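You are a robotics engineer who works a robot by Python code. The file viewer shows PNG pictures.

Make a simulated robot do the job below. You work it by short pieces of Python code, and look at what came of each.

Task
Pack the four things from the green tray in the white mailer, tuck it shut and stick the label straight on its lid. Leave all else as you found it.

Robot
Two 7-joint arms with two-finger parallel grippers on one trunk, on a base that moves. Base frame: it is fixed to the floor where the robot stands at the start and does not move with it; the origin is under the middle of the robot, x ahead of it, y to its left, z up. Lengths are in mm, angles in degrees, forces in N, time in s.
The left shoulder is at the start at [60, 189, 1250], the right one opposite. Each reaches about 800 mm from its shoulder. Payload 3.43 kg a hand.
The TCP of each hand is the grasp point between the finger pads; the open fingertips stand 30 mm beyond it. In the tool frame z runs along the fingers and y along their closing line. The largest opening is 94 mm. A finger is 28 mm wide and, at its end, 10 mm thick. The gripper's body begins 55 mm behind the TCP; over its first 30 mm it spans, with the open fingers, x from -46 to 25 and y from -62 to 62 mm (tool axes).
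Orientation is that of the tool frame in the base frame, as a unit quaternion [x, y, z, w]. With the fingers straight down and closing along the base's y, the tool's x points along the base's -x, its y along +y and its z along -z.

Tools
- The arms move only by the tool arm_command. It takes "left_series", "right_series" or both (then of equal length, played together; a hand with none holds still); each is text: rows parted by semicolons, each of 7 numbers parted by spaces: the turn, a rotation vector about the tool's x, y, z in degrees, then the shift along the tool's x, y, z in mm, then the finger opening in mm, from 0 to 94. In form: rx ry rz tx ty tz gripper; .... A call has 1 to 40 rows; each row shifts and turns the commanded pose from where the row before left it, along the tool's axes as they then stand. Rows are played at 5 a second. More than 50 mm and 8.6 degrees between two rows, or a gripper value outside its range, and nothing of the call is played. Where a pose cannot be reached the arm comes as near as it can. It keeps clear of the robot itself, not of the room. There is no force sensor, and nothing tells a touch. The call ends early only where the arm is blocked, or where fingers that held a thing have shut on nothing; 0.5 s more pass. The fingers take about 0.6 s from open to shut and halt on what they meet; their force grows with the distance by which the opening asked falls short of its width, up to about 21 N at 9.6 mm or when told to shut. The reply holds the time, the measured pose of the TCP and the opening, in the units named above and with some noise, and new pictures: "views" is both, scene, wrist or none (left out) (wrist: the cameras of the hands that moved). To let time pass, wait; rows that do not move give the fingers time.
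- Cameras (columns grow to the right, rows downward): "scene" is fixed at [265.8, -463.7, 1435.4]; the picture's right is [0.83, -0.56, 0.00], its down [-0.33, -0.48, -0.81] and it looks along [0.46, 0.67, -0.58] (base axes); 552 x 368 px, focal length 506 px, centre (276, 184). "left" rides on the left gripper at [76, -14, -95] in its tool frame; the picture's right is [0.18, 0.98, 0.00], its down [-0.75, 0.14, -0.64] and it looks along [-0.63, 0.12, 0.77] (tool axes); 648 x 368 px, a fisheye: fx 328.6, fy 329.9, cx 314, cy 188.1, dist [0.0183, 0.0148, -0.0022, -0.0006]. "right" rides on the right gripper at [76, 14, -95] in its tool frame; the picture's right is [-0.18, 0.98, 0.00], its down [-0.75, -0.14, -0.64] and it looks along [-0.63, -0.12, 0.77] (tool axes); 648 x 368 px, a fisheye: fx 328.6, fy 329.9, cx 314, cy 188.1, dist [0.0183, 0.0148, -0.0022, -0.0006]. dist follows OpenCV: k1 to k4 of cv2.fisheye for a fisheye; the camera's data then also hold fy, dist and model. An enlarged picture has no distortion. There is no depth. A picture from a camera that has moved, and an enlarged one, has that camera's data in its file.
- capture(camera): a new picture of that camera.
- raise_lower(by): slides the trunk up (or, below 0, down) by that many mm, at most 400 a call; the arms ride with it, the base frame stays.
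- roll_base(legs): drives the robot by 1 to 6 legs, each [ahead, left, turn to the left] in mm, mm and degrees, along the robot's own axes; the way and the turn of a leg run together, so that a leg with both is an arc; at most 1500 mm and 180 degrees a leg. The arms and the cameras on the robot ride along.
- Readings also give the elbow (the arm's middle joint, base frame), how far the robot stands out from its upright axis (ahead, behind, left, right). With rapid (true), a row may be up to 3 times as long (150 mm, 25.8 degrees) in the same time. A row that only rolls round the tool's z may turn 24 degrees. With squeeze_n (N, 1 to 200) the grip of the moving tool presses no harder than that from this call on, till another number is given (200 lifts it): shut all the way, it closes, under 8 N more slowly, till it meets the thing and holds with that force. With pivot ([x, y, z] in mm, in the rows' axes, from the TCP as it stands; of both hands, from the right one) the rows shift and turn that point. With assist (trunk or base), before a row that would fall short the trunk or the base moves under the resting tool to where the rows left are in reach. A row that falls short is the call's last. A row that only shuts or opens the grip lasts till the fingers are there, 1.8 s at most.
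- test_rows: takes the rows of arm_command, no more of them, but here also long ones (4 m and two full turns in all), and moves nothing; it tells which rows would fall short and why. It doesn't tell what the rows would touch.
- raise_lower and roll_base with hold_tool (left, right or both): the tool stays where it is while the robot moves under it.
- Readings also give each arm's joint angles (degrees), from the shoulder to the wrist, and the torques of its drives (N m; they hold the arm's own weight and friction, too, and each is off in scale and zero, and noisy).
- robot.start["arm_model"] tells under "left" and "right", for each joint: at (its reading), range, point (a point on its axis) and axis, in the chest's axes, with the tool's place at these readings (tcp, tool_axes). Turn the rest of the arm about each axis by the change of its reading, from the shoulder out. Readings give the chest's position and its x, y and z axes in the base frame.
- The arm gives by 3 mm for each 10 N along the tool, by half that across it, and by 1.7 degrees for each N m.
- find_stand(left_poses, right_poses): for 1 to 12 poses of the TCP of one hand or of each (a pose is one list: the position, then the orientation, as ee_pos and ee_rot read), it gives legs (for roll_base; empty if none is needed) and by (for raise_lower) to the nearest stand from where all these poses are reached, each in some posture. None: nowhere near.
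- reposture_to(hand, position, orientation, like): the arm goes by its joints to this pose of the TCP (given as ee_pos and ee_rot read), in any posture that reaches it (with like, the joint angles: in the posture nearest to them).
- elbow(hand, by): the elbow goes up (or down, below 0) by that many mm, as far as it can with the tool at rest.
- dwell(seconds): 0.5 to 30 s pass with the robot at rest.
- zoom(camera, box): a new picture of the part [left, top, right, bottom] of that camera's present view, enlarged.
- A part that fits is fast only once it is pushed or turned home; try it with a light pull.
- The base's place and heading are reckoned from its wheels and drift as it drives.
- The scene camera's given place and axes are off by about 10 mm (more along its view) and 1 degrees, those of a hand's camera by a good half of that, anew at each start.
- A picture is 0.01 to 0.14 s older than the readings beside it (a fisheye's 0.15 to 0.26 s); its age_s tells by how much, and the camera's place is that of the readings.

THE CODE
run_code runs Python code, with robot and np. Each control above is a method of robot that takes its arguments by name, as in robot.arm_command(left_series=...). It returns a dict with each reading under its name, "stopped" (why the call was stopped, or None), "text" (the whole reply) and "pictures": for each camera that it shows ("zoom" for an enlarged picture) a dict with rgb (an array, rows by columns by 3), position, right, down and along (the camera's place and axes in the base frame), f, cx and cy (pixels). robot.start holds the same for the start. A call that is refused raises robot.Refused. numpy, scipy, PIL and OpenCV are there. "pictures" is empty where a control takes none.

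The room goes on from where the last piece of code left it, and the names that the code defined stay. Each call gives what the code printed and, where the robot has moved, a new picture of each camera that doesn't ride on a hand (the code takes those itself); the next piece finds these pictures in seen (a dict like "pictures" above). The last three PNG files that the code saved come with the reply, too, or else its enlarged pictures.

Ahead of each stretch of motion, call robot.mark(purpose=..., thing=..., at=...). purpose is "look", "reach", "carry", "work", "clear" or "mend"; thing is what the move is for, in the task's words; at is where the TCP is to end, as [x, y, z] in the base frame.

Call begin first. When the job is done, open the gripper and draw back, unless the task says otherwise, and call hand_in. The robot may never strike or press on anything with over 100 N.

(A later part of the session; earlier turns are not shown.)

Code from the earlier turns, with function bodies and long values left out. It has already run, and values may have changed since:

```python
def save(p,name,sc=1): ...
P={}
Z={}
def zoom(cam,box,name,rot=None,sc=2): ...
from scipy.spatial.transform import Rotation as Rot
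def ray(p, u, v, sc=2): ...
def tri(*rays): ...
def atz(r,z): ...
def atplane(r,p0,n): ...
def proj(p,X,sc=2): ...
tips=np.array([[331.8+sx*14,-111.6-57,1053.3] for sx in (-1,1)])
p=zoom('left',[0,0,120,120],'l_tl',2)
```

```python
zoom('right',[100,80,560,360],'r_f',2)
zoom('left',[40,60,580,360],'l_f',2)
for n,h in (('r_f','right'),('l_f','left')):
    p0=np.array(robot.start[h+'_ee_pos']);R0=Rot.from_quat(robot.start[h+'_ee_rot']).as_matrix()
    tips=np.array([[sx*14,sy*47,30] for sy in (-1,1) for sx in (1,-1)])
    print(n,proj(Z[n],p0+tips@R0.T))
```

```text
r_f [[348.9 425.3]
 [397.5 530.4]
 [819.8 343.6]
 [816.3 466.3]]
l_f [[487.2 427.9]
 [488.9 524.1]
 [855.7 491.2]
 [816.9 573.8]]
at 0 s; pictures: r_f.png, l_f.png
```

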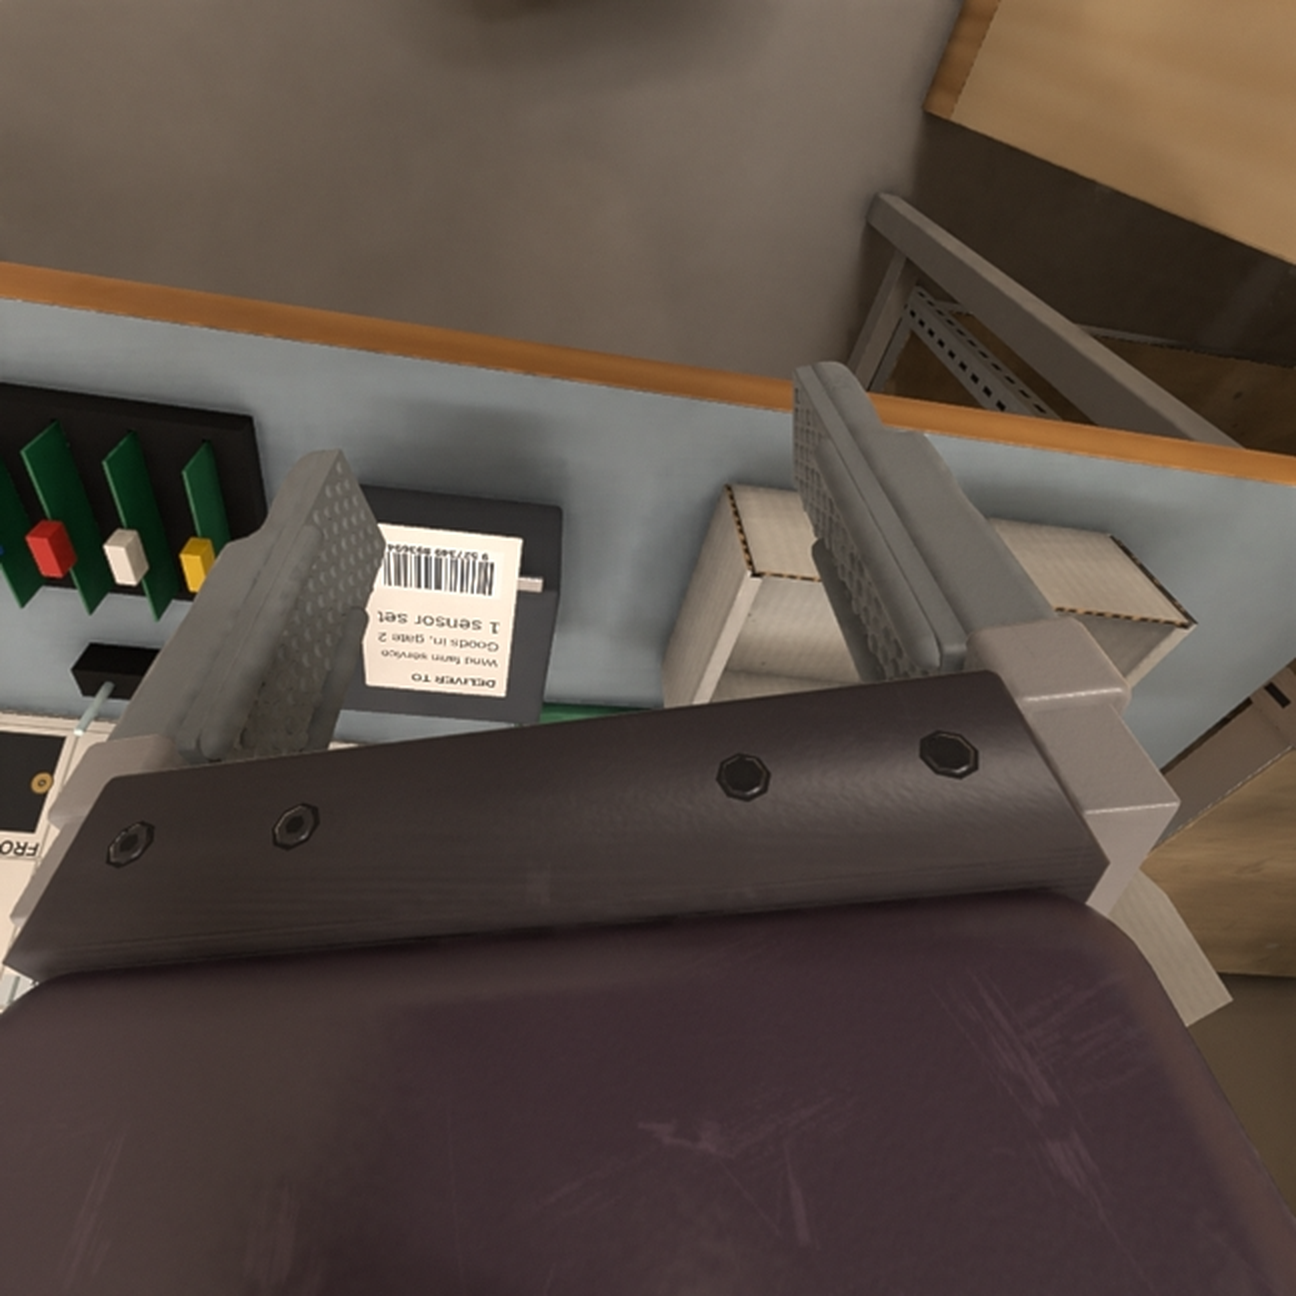

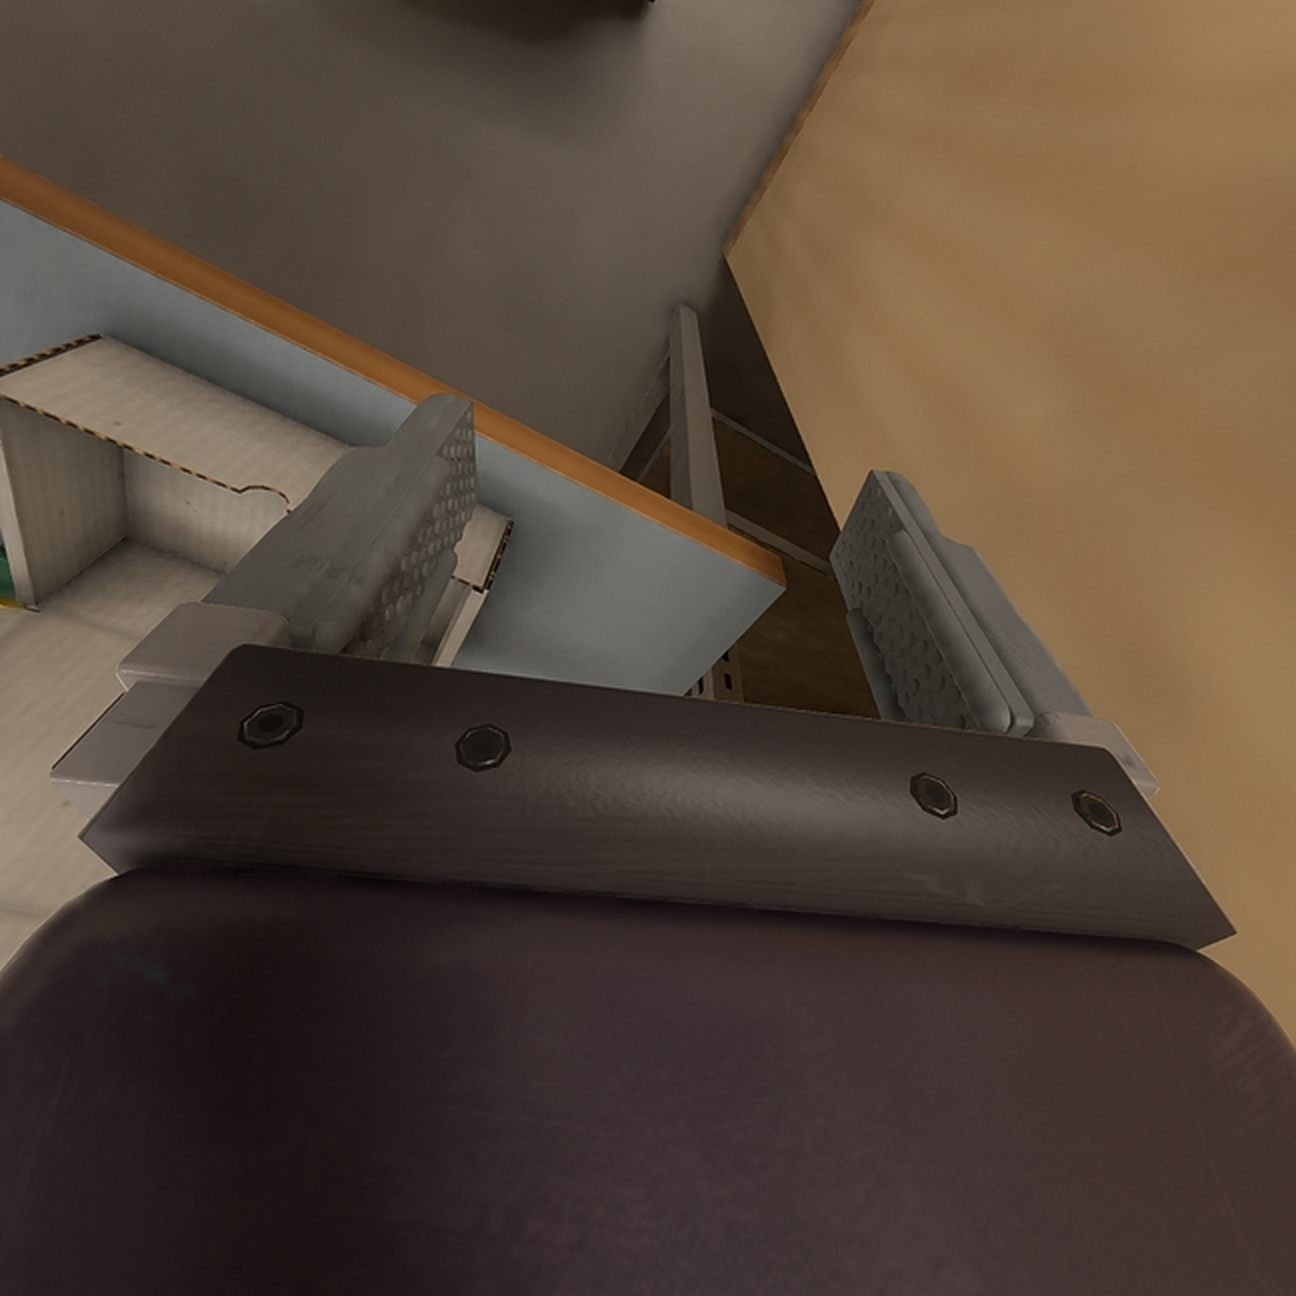

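```python
from scipy.optimize import least_squares
YAW=-20.8
RT=Rot.from_euler('z',YAW,degrees=True).as_matrix()   # table frame -> base
EPOCH=0
def state(r):
    return {h:(np.array(r[h+'_ee_pos'],float),Rot.from_quat(r[h+'_ee_rot']).as_matrix(),float(r[h+'_opening'])) for h in ('left','right')}
ST=state(robot.start); LAST=robot.start
Z['S0']=P['scene'];Z['L0']=P['left'];Z['R0']=P['right']
for n,p in Z.items():
    p['cam']='scene' if p['position'][2]>1400 else ('left' if p['position'][1]>0 else 'right'); p['ep']=0; p['st']=ST
def zoom(cam,box,name,sc=2):
    r=robot.zoom(camera=cam,box=[int(v) for v in box]); p=r['pictures']['zoom']; Z[name]=p
    p['cam']=cam;p['ep']=EPOCH;p['st']=ST
    save(p,name+'.png',sc); return p
def cap(cam,name,sc=2):
    r=robot.capture(camera=cam); p=r['pictures'][cam]; Z[name]=p
    p['cam']=cam;p['ep']=EPOCH;p['st']=ST
    save(p,name+'.png',sc); return p
PAR={}; PRI={}
def par(n,v,s):
    if n not in PAR: PAR[n]=np.array(v,float)
    PRI[n]=(np.array(v,float),np.array(s,float)*np.ones(len(v)))
par('scene',[0]*6,[1,1,1,8,8,14]);par('left',[0]*6,[.6]*3+[5,5,7]);par('right',[0]*6,[.6]*3+[5,5,7])
EPC={0:np.zeros(3)}
def epT(ep,Q=None):
    # reported base frame of epoch -> table frame
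    Q=Q or PAR
    if ep==0: return RT.T,np.zeros(3)
    e=Q['ep%d'%ep]; Re=Rot.from_rotvec(np.radians(e[:3])).as_matrix(); c=EPC[ep]
    return Re@RT.T, c-Re@c+e[3:]
def cal(p,Q=None):
    Q=Q or PAR
    if isinstance(p,str): p=Z[p]
    e=Q[p['cam']]
    C=np.stack([p['right'],p['down'],p['along']],1)
    pos=p['position']+C@e[3:]; C=C@Rot.from_rotvec(np.radians(e[:3])).as_matrix()
    A,b=epT(0 if p['cam']=='scene' else p['ep'],Q)
    q=dict(p); q['position']=A@pos+b; C=A@C
    q['right'],q['down'],q['along']=C[:,0],C[:,1],C[:,2]
    return q
def R_(n,u,v): return ray(cal(n),u,v)
OBS=[]  # (pic,u,v,fn(Q,pic)->point or (point,dir), sigma px)
def toolpt(h,f):
    def g(Q,p):
        A,b=epT(p['ep'],Q); t,R,o=p['st'][h]
        return A@(t+R@np.array(f(Q,o),float))+b
    return g
def free(n,init,s=100):
    par(n,init,s); return lambda Q,p:Q[n]
par('box',[471,232,0,243,155,75],[30,30,5,20,20,10]) # front u, centre v, yaw, W, D, H
par('tab',[422,563,850,0],[30,30,30,5])
def boxpt(a,b,c,name='box'):
    def g(Q,p):
        u,v,y=Q[name][:3]; W,D,H=Q['box'][3:]; y=np.radians(y)
        x_,y_=a*D,b*W/2
        return np.array([u+np.cos(y)*x_-np.sin(y)*y_,v+np.sin(y)*x_+np.cos(y)*y_,Q['tab'][2]+c*H])
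    return g
tabc=lambda Q,p:Q['tab'][:3]
tabF=lambda Q,p:(Q['tab'][:3],np.array([-np.sin(np.radians(Q['tab'][3])),np.cos(np.radians(Q['tab'][3])),0]))
tabL=lambda Q,p:(Q['tab'][:3],np.array([np.cos(np.radians(Q['tab'][3])),np.sin(np.radians(Q['tab'][3])),0]))
def add(f,*a,s=2,tag=''):
    for n,u,v in a: OBS.append((n,u,v,f,s,tag))
add(tabc,('s_a',62,181),('r_box',1075,552),('l_f',786,588),tag='tabc')
add(tabF,('s_a',146,735),('s_g',888,735),('r_box',0,397),('r_l',0,106),('l_tl',0,217),('l_tl',1296,846),tag='tabF')
add(tabL,('s_a',915,76),('S0',885,284),('r_box',680,872),('l_f',682,693),tag='tabL')
add(boxpt(0,-1,1),('s_b',110,351),('r_box',165,632),('l_tl',452,957),s=3,tag='FRt')
add(boxpt(0,-1,0.01),('s_b',123,595),('r_box',135,519),('l_tl',790,832),s=4,tag='FRb')
add(boxpt(0,1,1),('s_a',305,349),('r_box',732,697),('l_box',1147,843),s=3,tag='FLt')
add(boxpt(0,1,0.01),('s_a',324,592),('r_box',627,584),('l_box',1193,718),s=4,tag='FLb')
add(boxpt(1,-1,1),('s_b',862,215),s=3,tag='BRt');add(boxpt(1,-1,0.01),('s_b',829,462),s=4,tag='BRb');add(boxpt(1,1,1),('s_a',955,262),s=4,tag='BLt')
labBL=free('labBL',[584,6,932]); add(labBL,('lab',710,620),('r_lab',856,997),tag='labBL')
wingL=free('wingL',[630,400,1070]); add(wingL,('s_c',331,240),('r_box',777,1171),tag='wingL')
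doorc=free('doorc',[327,527,8],[50,50,6]); add(doorc,('l_f',724,257),('r_f',924,108),tag='door')
hingeR=free('hingeR',[625,120,930]); add(hingeR,('lab',696,62),('l_lid',652,55),s=4,tag='hingeR')
par('tip',[13,0,29.5],[1,.5,.7])
def tip(sx,sy): return lambda Q,o:[sx*Q['tip'][0],sy*(o/2+Q['tip'][1]),Q['tip'][2]]
for (sx,sy),a,b in [((1,-1),(341,449),(473,401)),((-1,-1),(386,545),(477,503)),((1,1),(794,368),(872,470)),((-1,1),(794,478),(829,560))]:
    add(toolpt('right',tip(sx,sy)),('r_f',*a),s=3,tag='tip');add(toolpt('left',tip(sx,sy)),('l_f',*b),s=3,tag='tip')
par('scr',[24,22,40,-58],[5,10,10,6])
def scr(i,sy): return lambda Q,o:[Q['scr'][0],sy*Q['scr'][i],Q['scr'][3]]
for (i,sy),a,b in [((2,-1),(130,844),(270,724)),((1,-1),(295,826),(483,747)),((1,1),(744,777),(934,795)),((2,1),(949,754),(1097,812))]:
    add(toolpt('right',scr(i,sy)),('r_f',*a),s=1.5,tag='scr');add(toolpt('left',scr(i,sy)),('l_f',*b),s=1.5,tag='scr')
add(toolpt('right',lambda Q,o:[14,-o/2-10,30]),('s_g',449,737),s=8,tag='stip');add(toolpt('right',lambda Q,o:[-14,-o/2-10,30]),('s_g',623,652),s=8,tag='stip')
def obsres(Q,each=False):
    cc={}; out=[]
    for n,u,v,f,s,tag in OBS:
        if n not in cc: cc[n]=cal(n,Q)
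        q=cc[n]; X=f(Q,Z[n])
        if isinstance(X,tuple):
            o,d=ray(q,u,v); nn=np.cross(X[0]-o,X[1]); nn/=np.linalg.norm(nn)
            r=np.array([nn@d*q['f']*2/max(d@q['along'],.3)])
        else: r=proj(q,X)[0]-[u,v]
        out.append(r if each else r/s)
    return out
def solve(show=True,thr=2.0):
    keys=list(PAR); idx=np.cumsum([0]+[len(PAR[k]) for k in keys])
    def un(x): return {k:x[idx[i]:idx[i+1]] for i,k in enumerate(keys)}
    def fun(x):
        Q=un(x); return np.concatenate(obsres(Q)+[(Q[k]-PRI[k][0])/PRI[k][1] for k in keys])
    s=least_squares(fun,np.concatenate([PAR[k] for k in keys]),loss='soft_l1',f_scale=2,x_scale='jac',max_nfev=40)
    PAR.update(un(s.x)); sd=un(np.sqrt(np.diag(np.linalg.pinv(s.jac.T@s.jac))))
    if show:
        for k in keys: print(k,np.round(PAR[k],2).tolist(),'+-',np.round(sd[k],1).tolist())
        for o,r in zip(OBS,obsres(PAR,True)):
            if np.linalg.norm(r)/o[4]>thr: print('  res',o[0],o[1:3],o[5],r)
    print('cost',s.cost,len(s.fun))
solve()
```

```text
scene [0.59, -0.13, -0.83, 1.89, -6.53, -1.86] +- [0.2, 0.2, 0.1, 1.8, 2.5, 3.5]
left [-0.3, -0.46, -0.15, 1.09, 3.04, 9.51] +- [0.2, 0.2, 0.1, 0.4, 0.8, 1.2]
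right [-0.02, 0.28, 0.39, 2.79, -3.07, -5.21] +- [0.2, 0.1, 0.1, 0.4, 0.7, 1.3]
box [471.25, 238.36, 0.96, 239.5, 156.14, 74.91] +- [1.2, 0.9, 0.2, 0.9, 1.1, 0.7]
tab [419.54, 553.87, 858.29, 0.81] +- [1.7, 1.9, 1.5, 0.1]
labBL [588.5, 14.23, 932.1] +- [1.9, 0.8, 1.6]
wingL [621.89, 412.06, 1053.63] +- [2.5, 2.9, 1.7]
doorc [343.68, 523.42, 5.99] +- [4.6, 3.7, 5.9]
hingeR [627.32, 132.47, 933.78] +- [1.9, 1.2, 1.6]
tip [13.48, 0.18, 29.71] +- [0.3, 0.4, 0.7]
scr [24.32, 21.35, 38.89, -62.83] +- [1.0, 0.4, 0.8, 1.2]
  res l_tl (1296, 846) tabF [-9.7]
cost 22.68835701117784 145
at 0 s; pictures: none, as the robot has not moved
```

```python
zoom('scene',[335,195,455,285],'s_t1',2)
zoom('scene',[365,265,500,365],'s_t2',2)
zoom('scene',[280,175,440,290],'s_w',2)
```

```text
at 0 s; pictures: s_t1.png, s_t2.png, s_w.png
```

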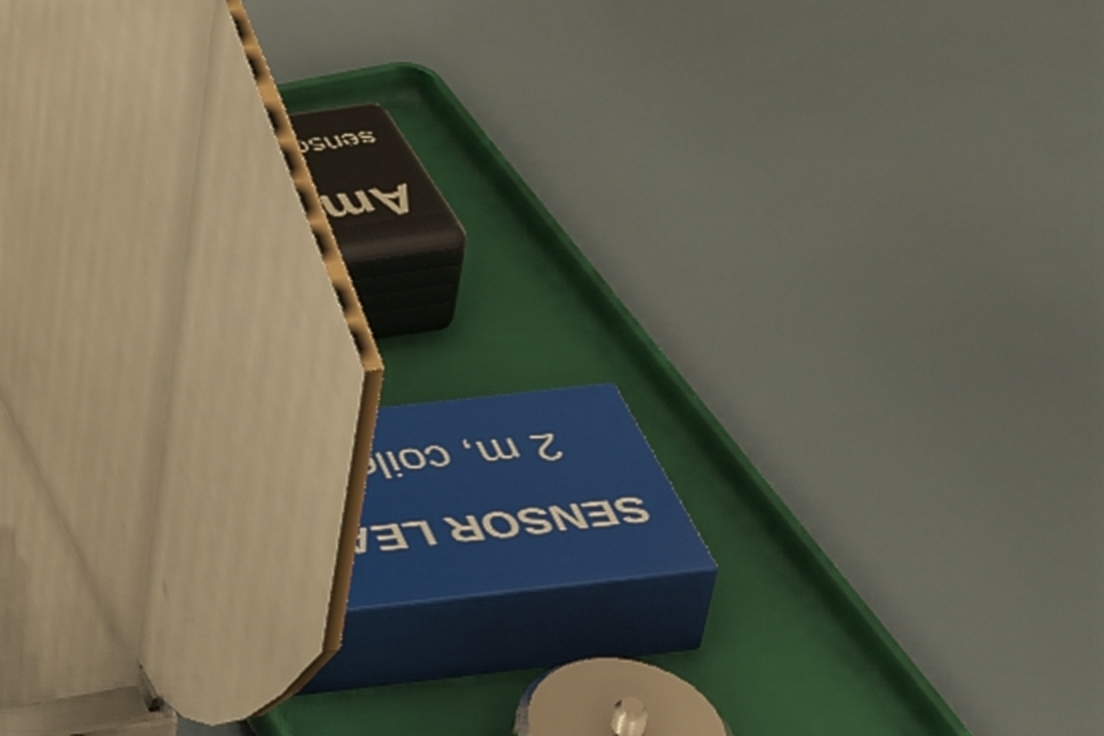

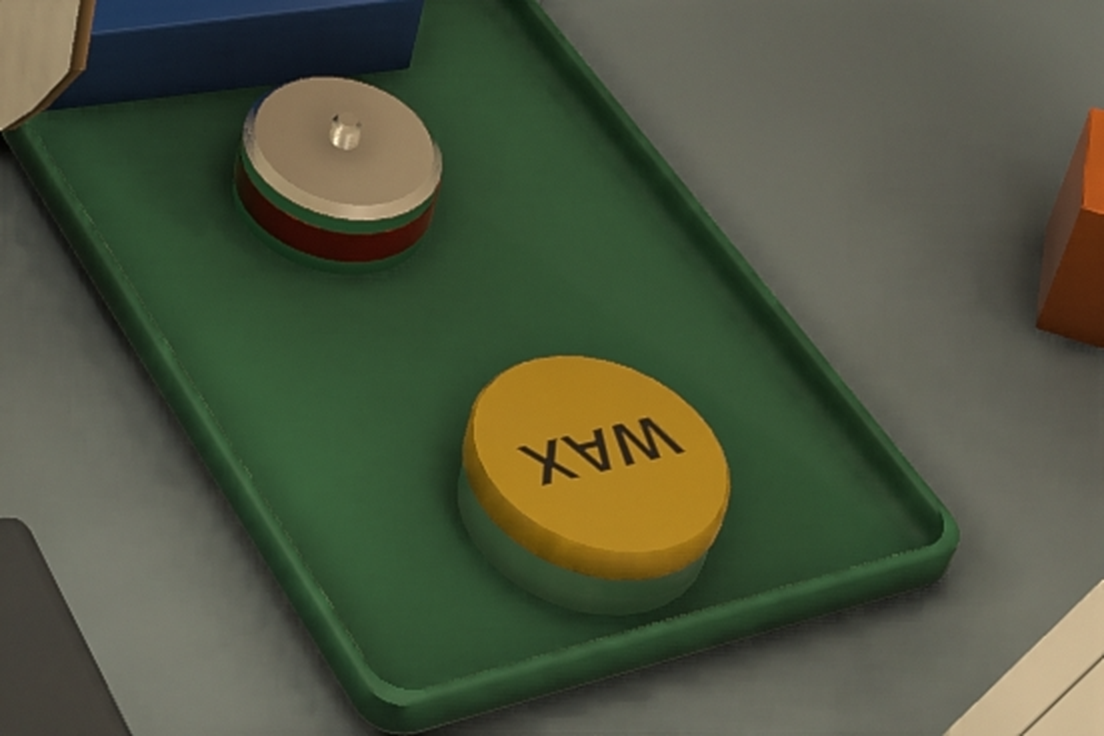

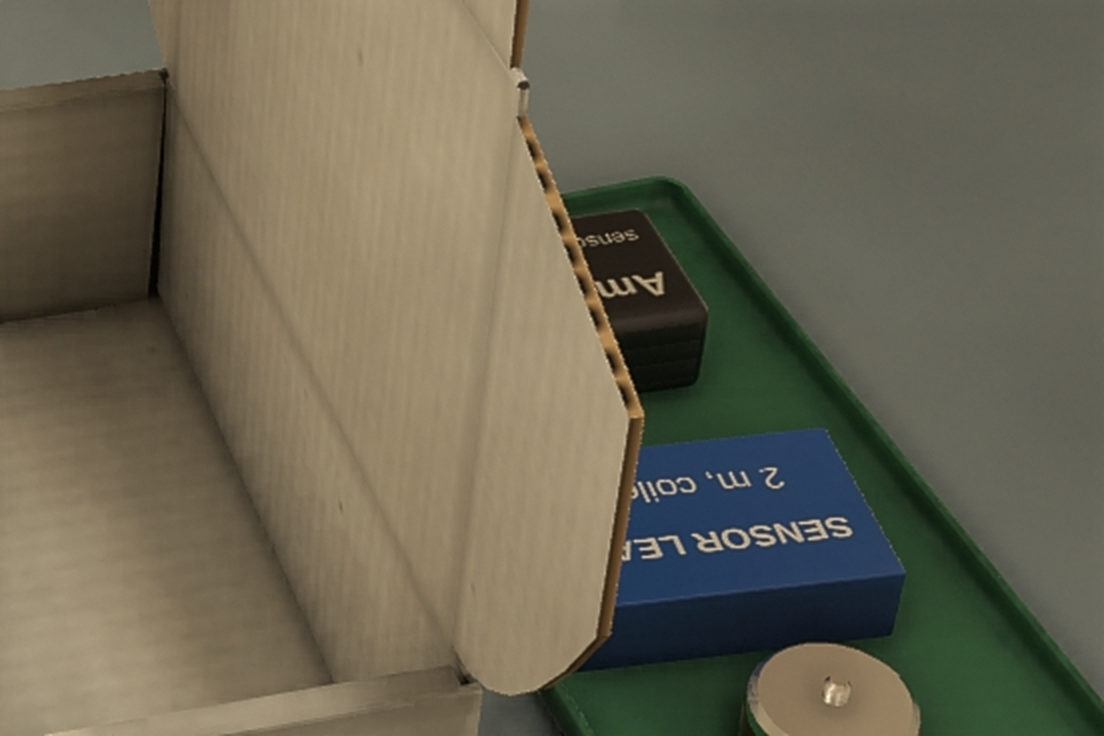

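```python
ZT=PAR['tab'][2]; ZF=ZT+3
def vert(n,bot,top,z0):
    b=atz(R_(n,*bot),z0); x,_=tri((b,np.array([0,0,1.])),R_(n,*top)); return b,x[2]-z0
b,h=vert('s_t1',(699,648),(718,567),ZF);print('blue',b,h,[atz(R_('s_t1',*q),ZF+h) for q in [(718,567),(614,382),(349,608),(384,407),(647,508),(360,543)]], atz(R_('s_t1',300,694),ZF))
b,h=vert('s_t1',(452,328),(467,237),ZF);print('black',b,h,[atz(R_('s_t1',*q),ZF+h) for q in [(467,237),(382,102),(350,252),(292,114),(408,198),(325,205)]])
def circ(n,pts,z):
    X=np.array([atz(R_(n,*q),z)[:2] for q in pts]); A=np.c_[2*X,np.ones(len(X))]; s=np.linalg.lstsq(A,(X**2).sum(1),rcond=None)[0]
    return s[:2],2*np.sqrt(s[2]+s[:2]@s[:2])
print('wax bot',circ('s_t2',[(459,505),(480,557),(540,600),(610,616),(670,603),(700,570)],ZF))
for h in (18,20,22,24): print('wax top',h,circ('s_t2',[(473,425),(500,375),(565,355),(650,379),(710,430),(728,485),(700,532),(635,552),(550,530),(495,485)],ZF+h))
print('mag bot',circ('s_t2',[(234,195),(265,245),(340,274),(400,262)],ZF))
for h in (12,14,16,18): print('mag top',h,circ('s_t2',[(243,135),(270,92),(325,76),(395,98),(440,155),(420,203),(360,220),(280,195)],ZF+h))
for n,q in [('FR',(385,712)),('BR',(962,535))]: print('tray',n,atz(R_('s_t2',*q),ZT+10))
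print(vert('s_t2',(945,578),(957,540),ZT), atz(R_('s_t1',428,60),ZT+10))
y=np.radians(PAR['box'][2]); bu=np.array([np.cos(y),np.sin(y),0]); bv=np.array([-np.sin(y),np.cos(y),0])
B0=np.array([*PAR['box'][:2],ZT])
def inbox(X): X=X-B0; return np.array([X@bu,X@bv,X[2]])
print('hingeR',inbox(PAR['hingeR']),'wingL',inbox(PAR['wingL']))
for n,pic,q in [('wingR corner','s_w',(629,418)),('wingR root','s_w',(519,120)),('lid TR','s_w',(513,75)),('wR2','s_w',(598,637)),('wR3','s_w',(565,672)),('wR4','s_w',(510,694)),('wR5','s_w',(470,678)),('wingL','s_c',(331,240)),('wL root','s_c',(389,262)),('lid TL','s_c',(393,243)),('wL2','s_c',(327,390)),('wL3','s_c',(338,505)),('tuck L','s_c',(402,100)),('tuck top','s_c',(430,66)),('tuck top2','s_c',(630,325)),('tuck R','s_c',(667,445))]:
    print(n,inbox(atplane(R_(pic,*q),PAR['hingeR'],bu)))
for q in [(856,997),(916,439),(367,956),(406,386),(988,585),(984,627)]: print('label',atz(R_('r_lab',*q),932))
for q in [(123,316),(835,193)]: print('inner R',inbox(atz(R_('s_b',*q),ZT+75)))
for q in [(329,368),(950,280)]: print('inner L',inbox(atz(R_('s_a',*q),ZT+75)))
```

```text
blue [767.  180.8 861.3] 21.8197703603596 [array([767.1, 180.8, 883.1]), array([770.3, 235.1, 883.1]), array([693. , 185.6, 883.1]), array([721.3, 238. , 883.1]), array([760.7, 199.1, 883.1]), array([701.7, 201.9, 883.1])] [685.7 185.9 861.3]
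black [757.3 281.2 861.3] 25.240091303415966 [array([757.2, 281.3, 886.5]), array([757.4, 329.3, 886.5]), array([731. , 281.9, 886.5]), array([736.3, 329.4, 886.5]), array([750. , 296.3, 886.5]), array([731.7, 297.8, 886.5])]
wax bot (array([746.1,  62.6]), np.float64(46.01784650349456))
wax top 18 (array([746.8,  63.3]), np.float64(46.32063436250081))
wax top 20 (array([745.6,  61.9]), np.float64(46.15593947583147))
wax top 22 (array([744.4,  60.5]), np.float64(45.991244589185484))
wax top 24 (array([743.2,  59.1]), np.float64(45.826549702492))
mag bot (array([733.4, 148. ]), np.float64(39.54048314832423))
mag top 12 (array([735.9, 151.8]), np.float64(40.522719964516334))
mag top 14 (array([734.7, 150. ]), np.float64(40.380160425276614))
mag top 16 (array([733.6, 148.3]), np.float64(40.2376008860958))
mag top 18 (array([732.5, 146.6]), np.float64(40.0950413468758))
tray FR [687.2  25.9 868.3]
tray BR [810.9  38.2 868.3]
(array([809. ,  36.5, 858.3]), np.float64(10.864160434468772)) [785.2 364.  868.3]
hingeR [ 154.3 -108.5   75.5] wingL [153.5 171.2 195.3]
wingR corner [ 154.3 -170.3  195. ]
wingR root [ 154.3 -109.1  218.7]
lid TR [ 154.3 -104.   225.8]
wR2 [ 154.3 -171.7  140.9]
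wR3 [ 154.3 -160.7  120.7]
wR4 [ 154.3 -138.5   92.2]
wR5 [ 154.3 -118.8   77.2]
wingL [154.3 173.6 194.1]
wL root [154.3 110.9 217.3]
lid TL [154.3 107.9 225.1]
wL2 [154.3 172.4 138.9]
wL3 [154.3 154.7 104.2]
tuck L [154.3 105.9 271.7]
tuck top [154.3  82.2 291.8]
tuck top2 [154.3 -72.3 292.5]
tuck R [154.3 -99.9 276.5]
label [588.7  14.3 932. ]
label [472.4  10.1 932. ]
label [591.1 -62.3 932. ]
label [474.6 -55.  932. ]
label [496.4  22.8 932. ]
label [504.3  23.4 932. ]
inner R [   3.5 -111.4   75. ]
inner R [ 153.4 -112.3   75. ]
inner L [  4.  110.9  75. ]
inner L [152.  112.3  75. ]
at 0 s; pictures: none, as the robot has not moved
```

```python
AM=robot.start['arm_model']
def fk(h,q):
    m=AM[h]; R=np.eye(3); t=np.zeros(3); pts=[]
    for i in range(7):
        p=np.array(m['point'][i]); a=np.array(m['axis'][i]); a=a/np.linalg.norm(a)
        pts.append(R@p+t)
        Ri=Rot.from_rotvec(a*np.radians(q[i]-m['at'][i])).as_matrix()
        t=R@(p-Ri@p)+t; R=R@Ri
    return R@np.array(m['tcp'])+t, R@np.array(m['tool_axes']).T, np.array(pts)
def ik(h,pos,R,q0=None,w=0.02):
    m=AM[h]; lo,hi=np.array(m['range']).T
    q0=np.clip(np.array(m['at'] if q0 is None else q0,float),lo+.1,hi-.1)
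    def f(q):
        p,Rr,_=fk(h,q)
        return np.r_[p-pos,200*Rot.from_matrix(R.T@Rr).as_rotvec(),w*(q-q0)]
    s=least_squares(f,q0,bounds=(lo,hi),max_nfev=60)
    return s.x,np.linalg.norm(s.fun[:6])
def Rz(a): return Rot.from_euler('z',a,degrees=True).as_matrix()
def Ry(a): return Rot.from_euler('y',a,degrees=True).as_matrix()
def Rx(a): return Rot.from_euler('x',a,degrees=True).as_matrix()
DOWN=np.diag([-1.,1,-1])
for bu_,bz in [(250,1310),(250,1370),(200,1310),(290,1340)]:
    ch=np.array([bu_,180,bz]); print('chest',ch)
    for n,h,pos,yaw in [('wax','right',(746,62,895),0),('mag','right',(733,148,895),0),('blue','left',(727,210,895),0),('blueR','right',(727,210,895),0),('black','left',(726,305,895),0),('boxL','left',(550,300,895),0),('overL','left',(550,300,1210),0),('boxR','right',(520,170,895),0),('overR','right',(550,170,1210),0)]:
        q,e=ik(h,np.array(pos)-ch,Rz(yaw)@DOWN); pts=fk(h,q)[2]+ch
        d=pts[3]-pts[5]; a=np.arctan2(d[2],-d[0]); clr=(pts[5][0]-629)*np.sin(a)-(1151-pts[5][2])*np.cos(a)
        print('  ',n,q,round(e,1),'elev',round(np.degrees(a)),'clr',round(clr))
print('upright',atplane(R_('S0',497,328),[0,570,0],[0,1,0]),atplane(R_('r_box',860,740),[0,570,0],[0,1,0]),atplane(R_('S0',497,328),[0,620,0],[0,1,0]),atplane(R_('r_box',860,740),[0,620,0],[0,1,0]))
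print('card',atz(R_('l_box',108,822),ZT),atz(R_('r_l',510,712),ZT),atplane(R_('r_top2',83,1088),[0,-440,0],[0,1,0]))
```

```text
chest [ 250  180 1310]
   wax [-9.3 73.3 10.2 75.5 -0.  21.1  9.3] 0.0 elev 62 clr 79
   mag [-20.3  74.8   8.9  73.2   0.   23.1  20.3] 0.0 elev 61 clr 66
   blue [-20.7  71.2  15.7  70.3   0.1  22.8  20.6] 0.0 elev 61 clr 62
   blueR [-27.7  78.3   6.3  68.    0.   27.6  27.6] 0.0 elev 58 clr 57
   black [-8.6 67.3 19.4 75.7  0.1 17.8  8.5] 0.0 elev 65 clr 67
   boxL [-15.8  49.6  43.2 100.2  -0.2 -12.9  16. ] 0.0 elev 95 clr -74
   overL [-15.8  -2.7  17.  130.    0.1  35.7  15.7] 0.0 elev 48 clr 118
   boxR [-40.3  55.9  31.5 103.   -0.2 -10.3  40.5] 0.0 elev 92 clr -107
   overR [-36.6   8.7   9.8 123.5   0.1  38.   36.5] 0.0 elev 51 clr 105
chest [ 250  180 1370]
   wax [-9.2 85.4  7.7 66.2 -0.  20.8  9.3] 0.0 elev 62 clr 80
   mag [-20.3  87.    6.3  63.7   0.   23.   20.3] 0.0 elev 61 clr 67
   blue [-20.8  83.7  12.6  61.2   0.1  22.6  20.6] 0.0 elev 62 clr 62
   blueR [-27.7  90.9   3.3  57.8   0.   28.1  27.6] 0.0 elev 58 clr 56
   black [-8.7 79.5 16.6 67.   0.1 17.   8.5] 0.0 elev 66 clr 68
   boxL [-15.9  63.   41.3  90.6  -0.2 -14.8  16. ] 0.0 elev 97 clr -72
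   overL [-15.8   4.3  23.8 129.8   0.1  22.1  15.7] 0.0 elev 62 clr 56
   boxR [-40.3  68.6  29.6  93.9  -0.1 -12.   40.4] 0.0 elev 94 clr -106
   overR [-36.6  15.3  15.  123.8   0.1  25.9  36.5] 0.0 elev 62 clr 53
chest [ 200  180 1310]
   wax [-8.3 82.3  3.4 61.9 -0.  32.5  8.3] 0.0 elev 51 clr 58
   mag [-18.3  83.9   2.2  59.5   0.   34.4  18.3] 0.0 elev 50 clr 46
   blue [-18.7  80.6   8.   57.9   0.1  33.6  18.6] 0.0 elev 51 clr 43
   blueR [-25.1  88.4  -0.6  52.8   0.   39.5  25.1] 0.0 elev 46 clr 35
   black [-7.7 75.7 11.9 64.4  0.1 28.1  7.7] 0.0 elev 55 clr 50
   boxL [-13.2  53.4  36.   95.2  -0.4  -4.6  13.6] 0.0 elev 87 clr -81
   overL [-13.2   5.   16.1 120.2   0.1  38.7  13.1] 0.0 elev 45 clr 132
   boxR [-34.4  59.   25.9  98.2  -0.3  -3.1  34.7] 0.0 elev 87 clr -112
   overR [-31.6  15.4   8.3 114.9   0.   41.4  31.5] 0.0 elev 46 clr 127
chest [ 290  180 1340]
   wax [-10.2  73.6  14.3  79.8  -0.   12.4  10.2] 0.0 elev 71 clr 93
   mag [-22.2  75.1  12.8  77.4   0.1  14.7  22.2] 0.0 elev 69 clr 79
   blue [-22.7  71.4  20.   73.9   0.2  14.7  22.5] 0.0 elev 70 clr 74
   blueR [-30.1  78.2   9.9  72.6   0.1  19.4  30. ] 0.0 elev 67 clr 70
   black [-9.5 67.8 23.9 78.9  0.2  9.4  9.3] 0.0 elev 74 clr 79
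   boxL [-18.8  54.1  48.5  98.1  -0.1 -20.7  18.9] 0.0 elev 103 clr -66
   overL [-18.7  -5.1  20.9 138.    0.1  26.3  18.6] 0.0 elev 58 clr 74
   boxR [-46.3  60.5  35.  101.2  -0.1 -16.7  46.4] 0.0 elev 97 clr -102
   overR [-41.6   7.2  13.5 130.3   0.1  29.1  41.6] 0.0 elev 61 clr 58
upright [570.1 570.  854.3] [553.9 570.  854.3] [578.6 620.  822. ] [579.1 620.  825.6]
card [760.7 -15.2 858.3] [ 767.3 -437.7  858.3] [ 925.7 -440.  1121.4]
at 0 s; pictures: none, as the robot has not moved
```

```python
def upd(r,show=True):
    global ST,LAST
    ST=state(r); LAST=r
    if show:
        A,b=epT(EPOCH)
        print('t',r['time'],'stopped',r['stopped'],'chest',r['chest position'])
        for h in ('left','right'): print(' ',h,A@ST[h][0]+b,'open',ST[h][2],'q',np.array(r[h+'_joint angles']),'tq',r[h+'_joint torques'])
    return r
def leg_to(u,v,head):
    A,b=epT(EPOCH); tgt=A.T@(np.array([u,v,0.])-b); hd=head-np.degrees(np.arctan2(A[1,0],A[0,0]))
    x,y,h=LAST['robot x, y, heading']; dth=hd-h
    d=Rz(-h-dth/2)@(tgt-[x,y,0])/np.sinc(np.radians(dth/2)/np.pi)
    return [round(float(d[0]),1),round(float(d[1]),1),round(float(dth),1)]
def mark(purpose,thing,at):
    A,b=epT(EPOCH); robot.mark(purpose=purpose,thing=thing,at=[round(float(v),1) for v in A.T@(np.array(at,float)-b)])
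mark('reach','things in the green tray',[612,70,1193])
upd(robot.raise_lower(by=110))
lg=leg_to(275,178,0.9); print(lg)
r=robot.roll_base(legs=[lg])
EPOCH=1; EPC[1]=np.array([275,178,0.]); par('ep1',[0]*6,[.1,.1,1.5,10,10,1])
upd(r); print(r['text'])
cap('left','L1');cap('right','R1');cap('scene','S1')
```

```text
t 1.9 stopped None chest [1.8, 0.0, 1359.3]
  left [ 296.1  375.5 1194.7] open 94.1 q [  9.1  20.   18.4 109.7   0.   31.9  -9.2] tq [-0.2, -11.0, -7.53, -4.46, 0.03, -0.12, -0.09]
  right [ 351.2   14.9 1193.7] open 94.0 q [-15.9  13.1  16.7 127.5   0.   22.8  15.9] tq [0.16, -9.4, -8.22, -2.78, 0.03, 0.13, 0.08]
[301.4, 121.4, -20.2]
t 4.6 stopped None chest [323.3, 68.5, 1359.0]
  left [ 680.6  429.9 1194.6] open 94.1 q [  9.1  20.   18.3 109.6   0.   32.1  -9.1] tq [0.06, -11.16, -7.08, -4.5, 0.08, -0.24, -0.08]
  right [ 610.4   72.6 1192.2] open 94.0 q [-15.8  13.1  16.6 127.4   0.   22.9  15.9] tq [-0.18, -9.43, -7.68, -2.81, -0.02, 0.05, 0.05]
time: 4.6
left_ee_pos: [788.9, 160.2, 1194.6]
left_ee_rot: [0.172, 0.985, -0.001, -0.001]
left_opening: 94.1
left_joint angles: [9.1, 20.0, 18.3, 109.6, 0.0, 32.1, -9.1]
left_joint torques: [0.06, -11.16, -7.08, -4.5, 0.08, -0.24, -0.08]
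left_elbow: [617.1, 189.8, 1611.1]
right_ee_pos: [596.4, -148.9, 1192.2]
right_ee_rot: [0.171, 0.985, -0.001, -0.001]
right_opening: 94.0
right_joint angles: [-15.8, 13.1, 16.6, 127.4, 0.0, 22.9, 15.9]
right_joint torques: [-0.18, -9.43, -7.68, -2.81, -0.02, 0.05, 0.05]
right_elbow: [455.5, -142.1, 1634.1]
trunk travel left (down, up): [-932.0, 58.0]
robot x, y, heading: [320.2, 71.6, -19.8]
stands out: [460.0, 257.0, 308.0, 269.0]
chest position: [323.3, 68.5, 1359.0]
chest axes: [[0.941, -0.3384, -0.0027], [0.3384, 0.941, -0.0007], [0.0027, -0.0003, 1.0]]
at 5 s; pictures: scene, L1.png, R1.png, S1.png
```

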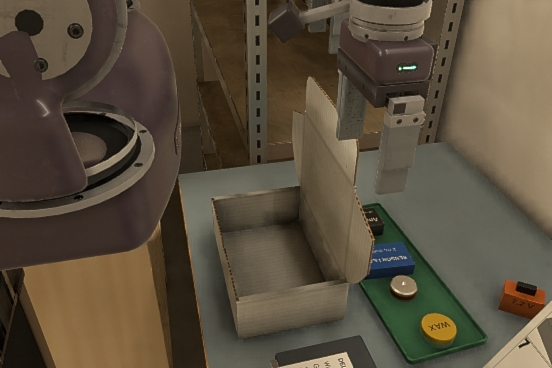

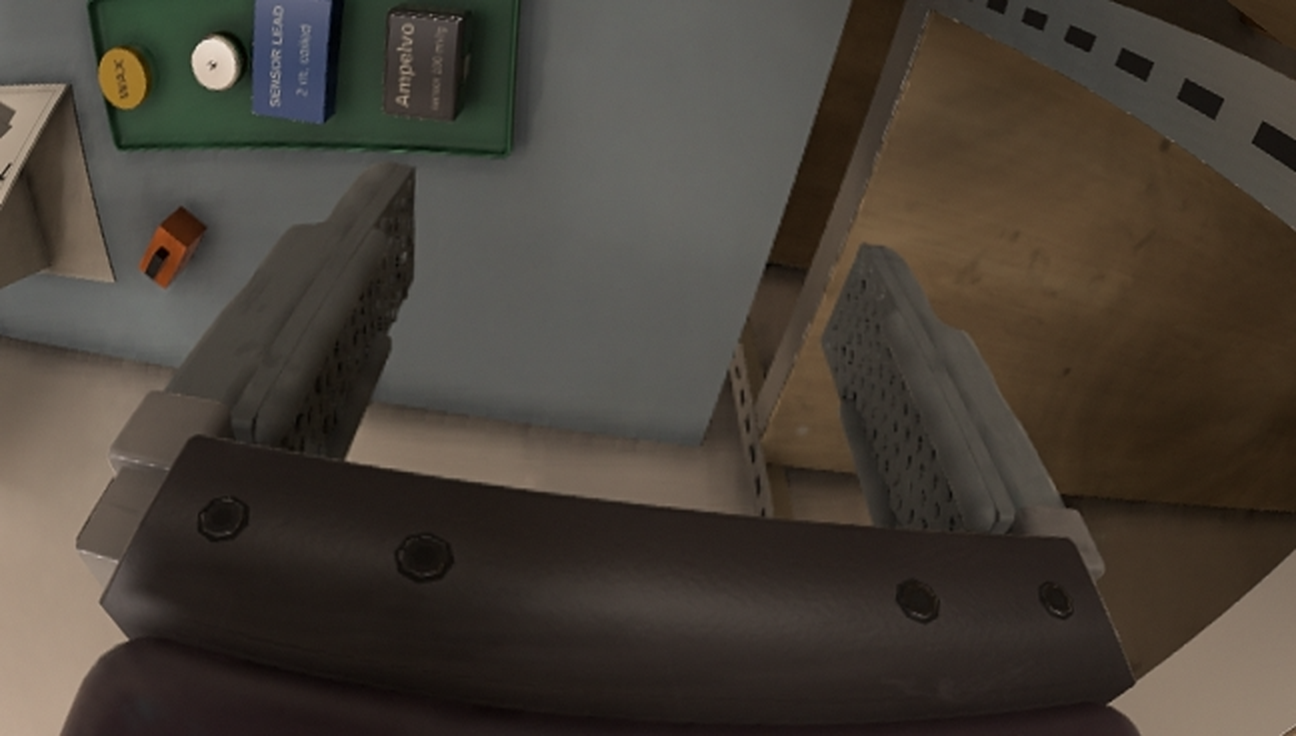

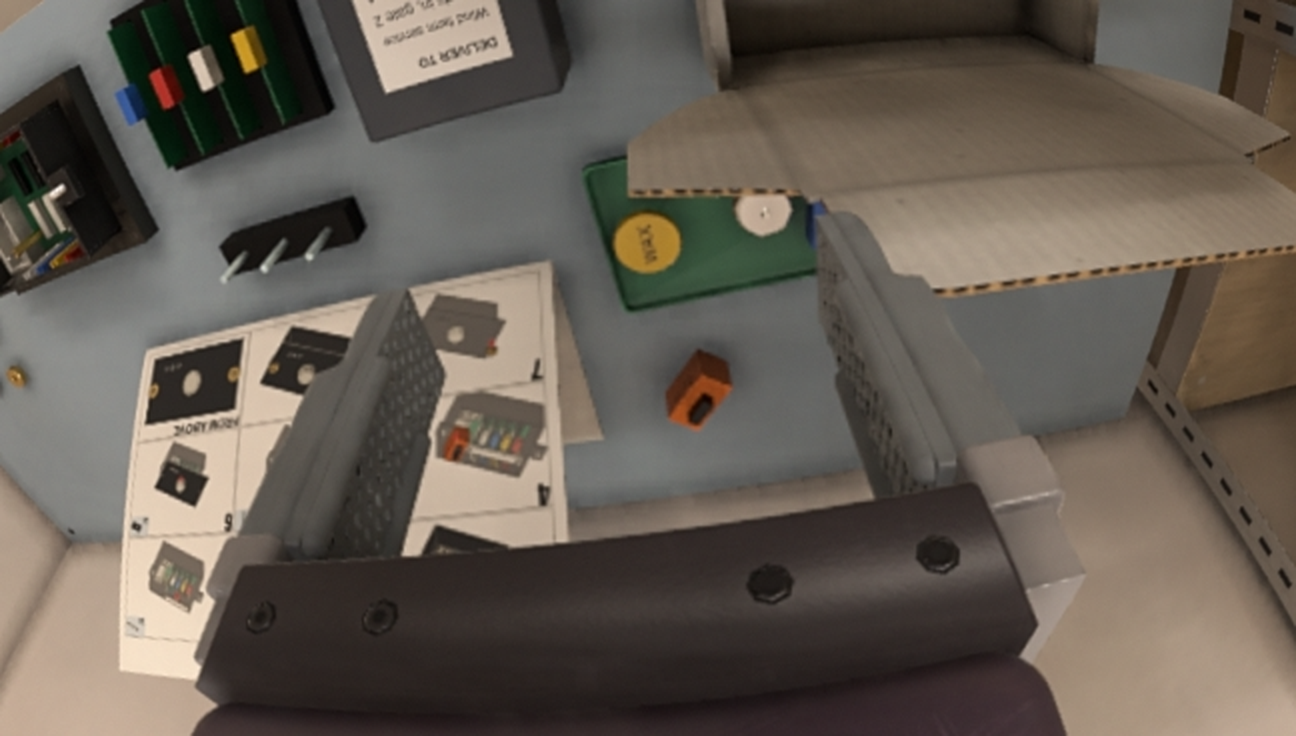

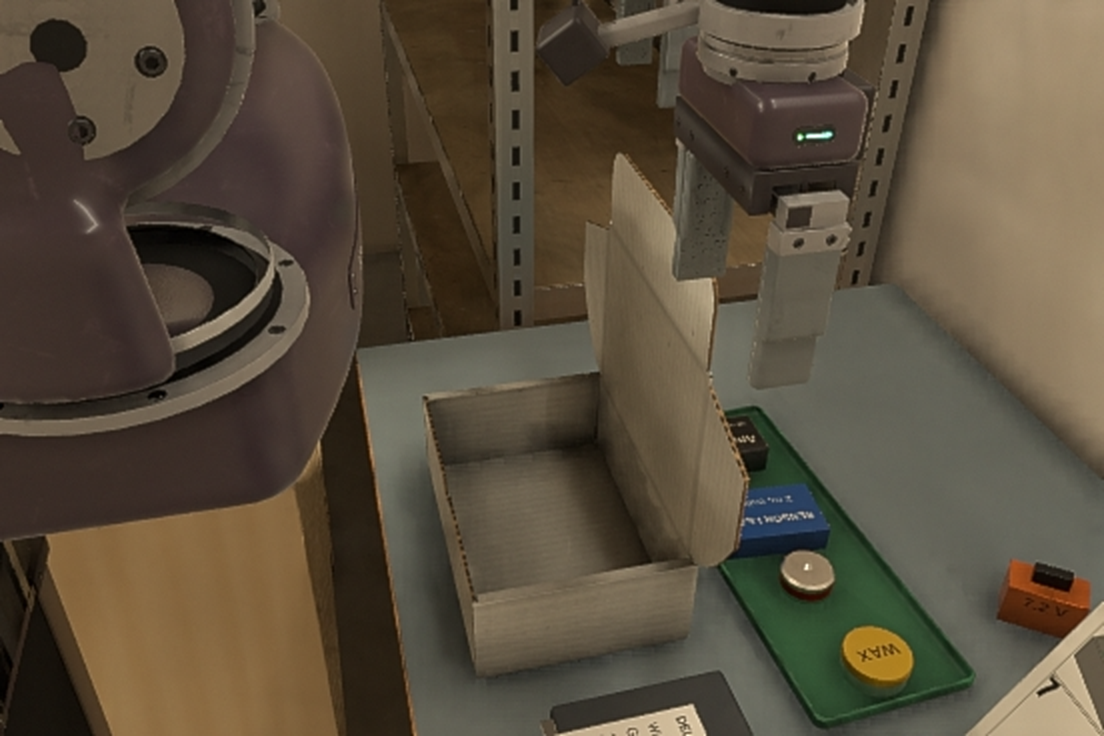

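```python
zoom('left',[20,0,280,100],'l1a');zoom('right',[150,0,420,170],'r1a');zoom('scene',[250,0,450,200],'s1g')
```

```text
at 5 s; pictures: l1a.png, r1a.png, s1g.png
```

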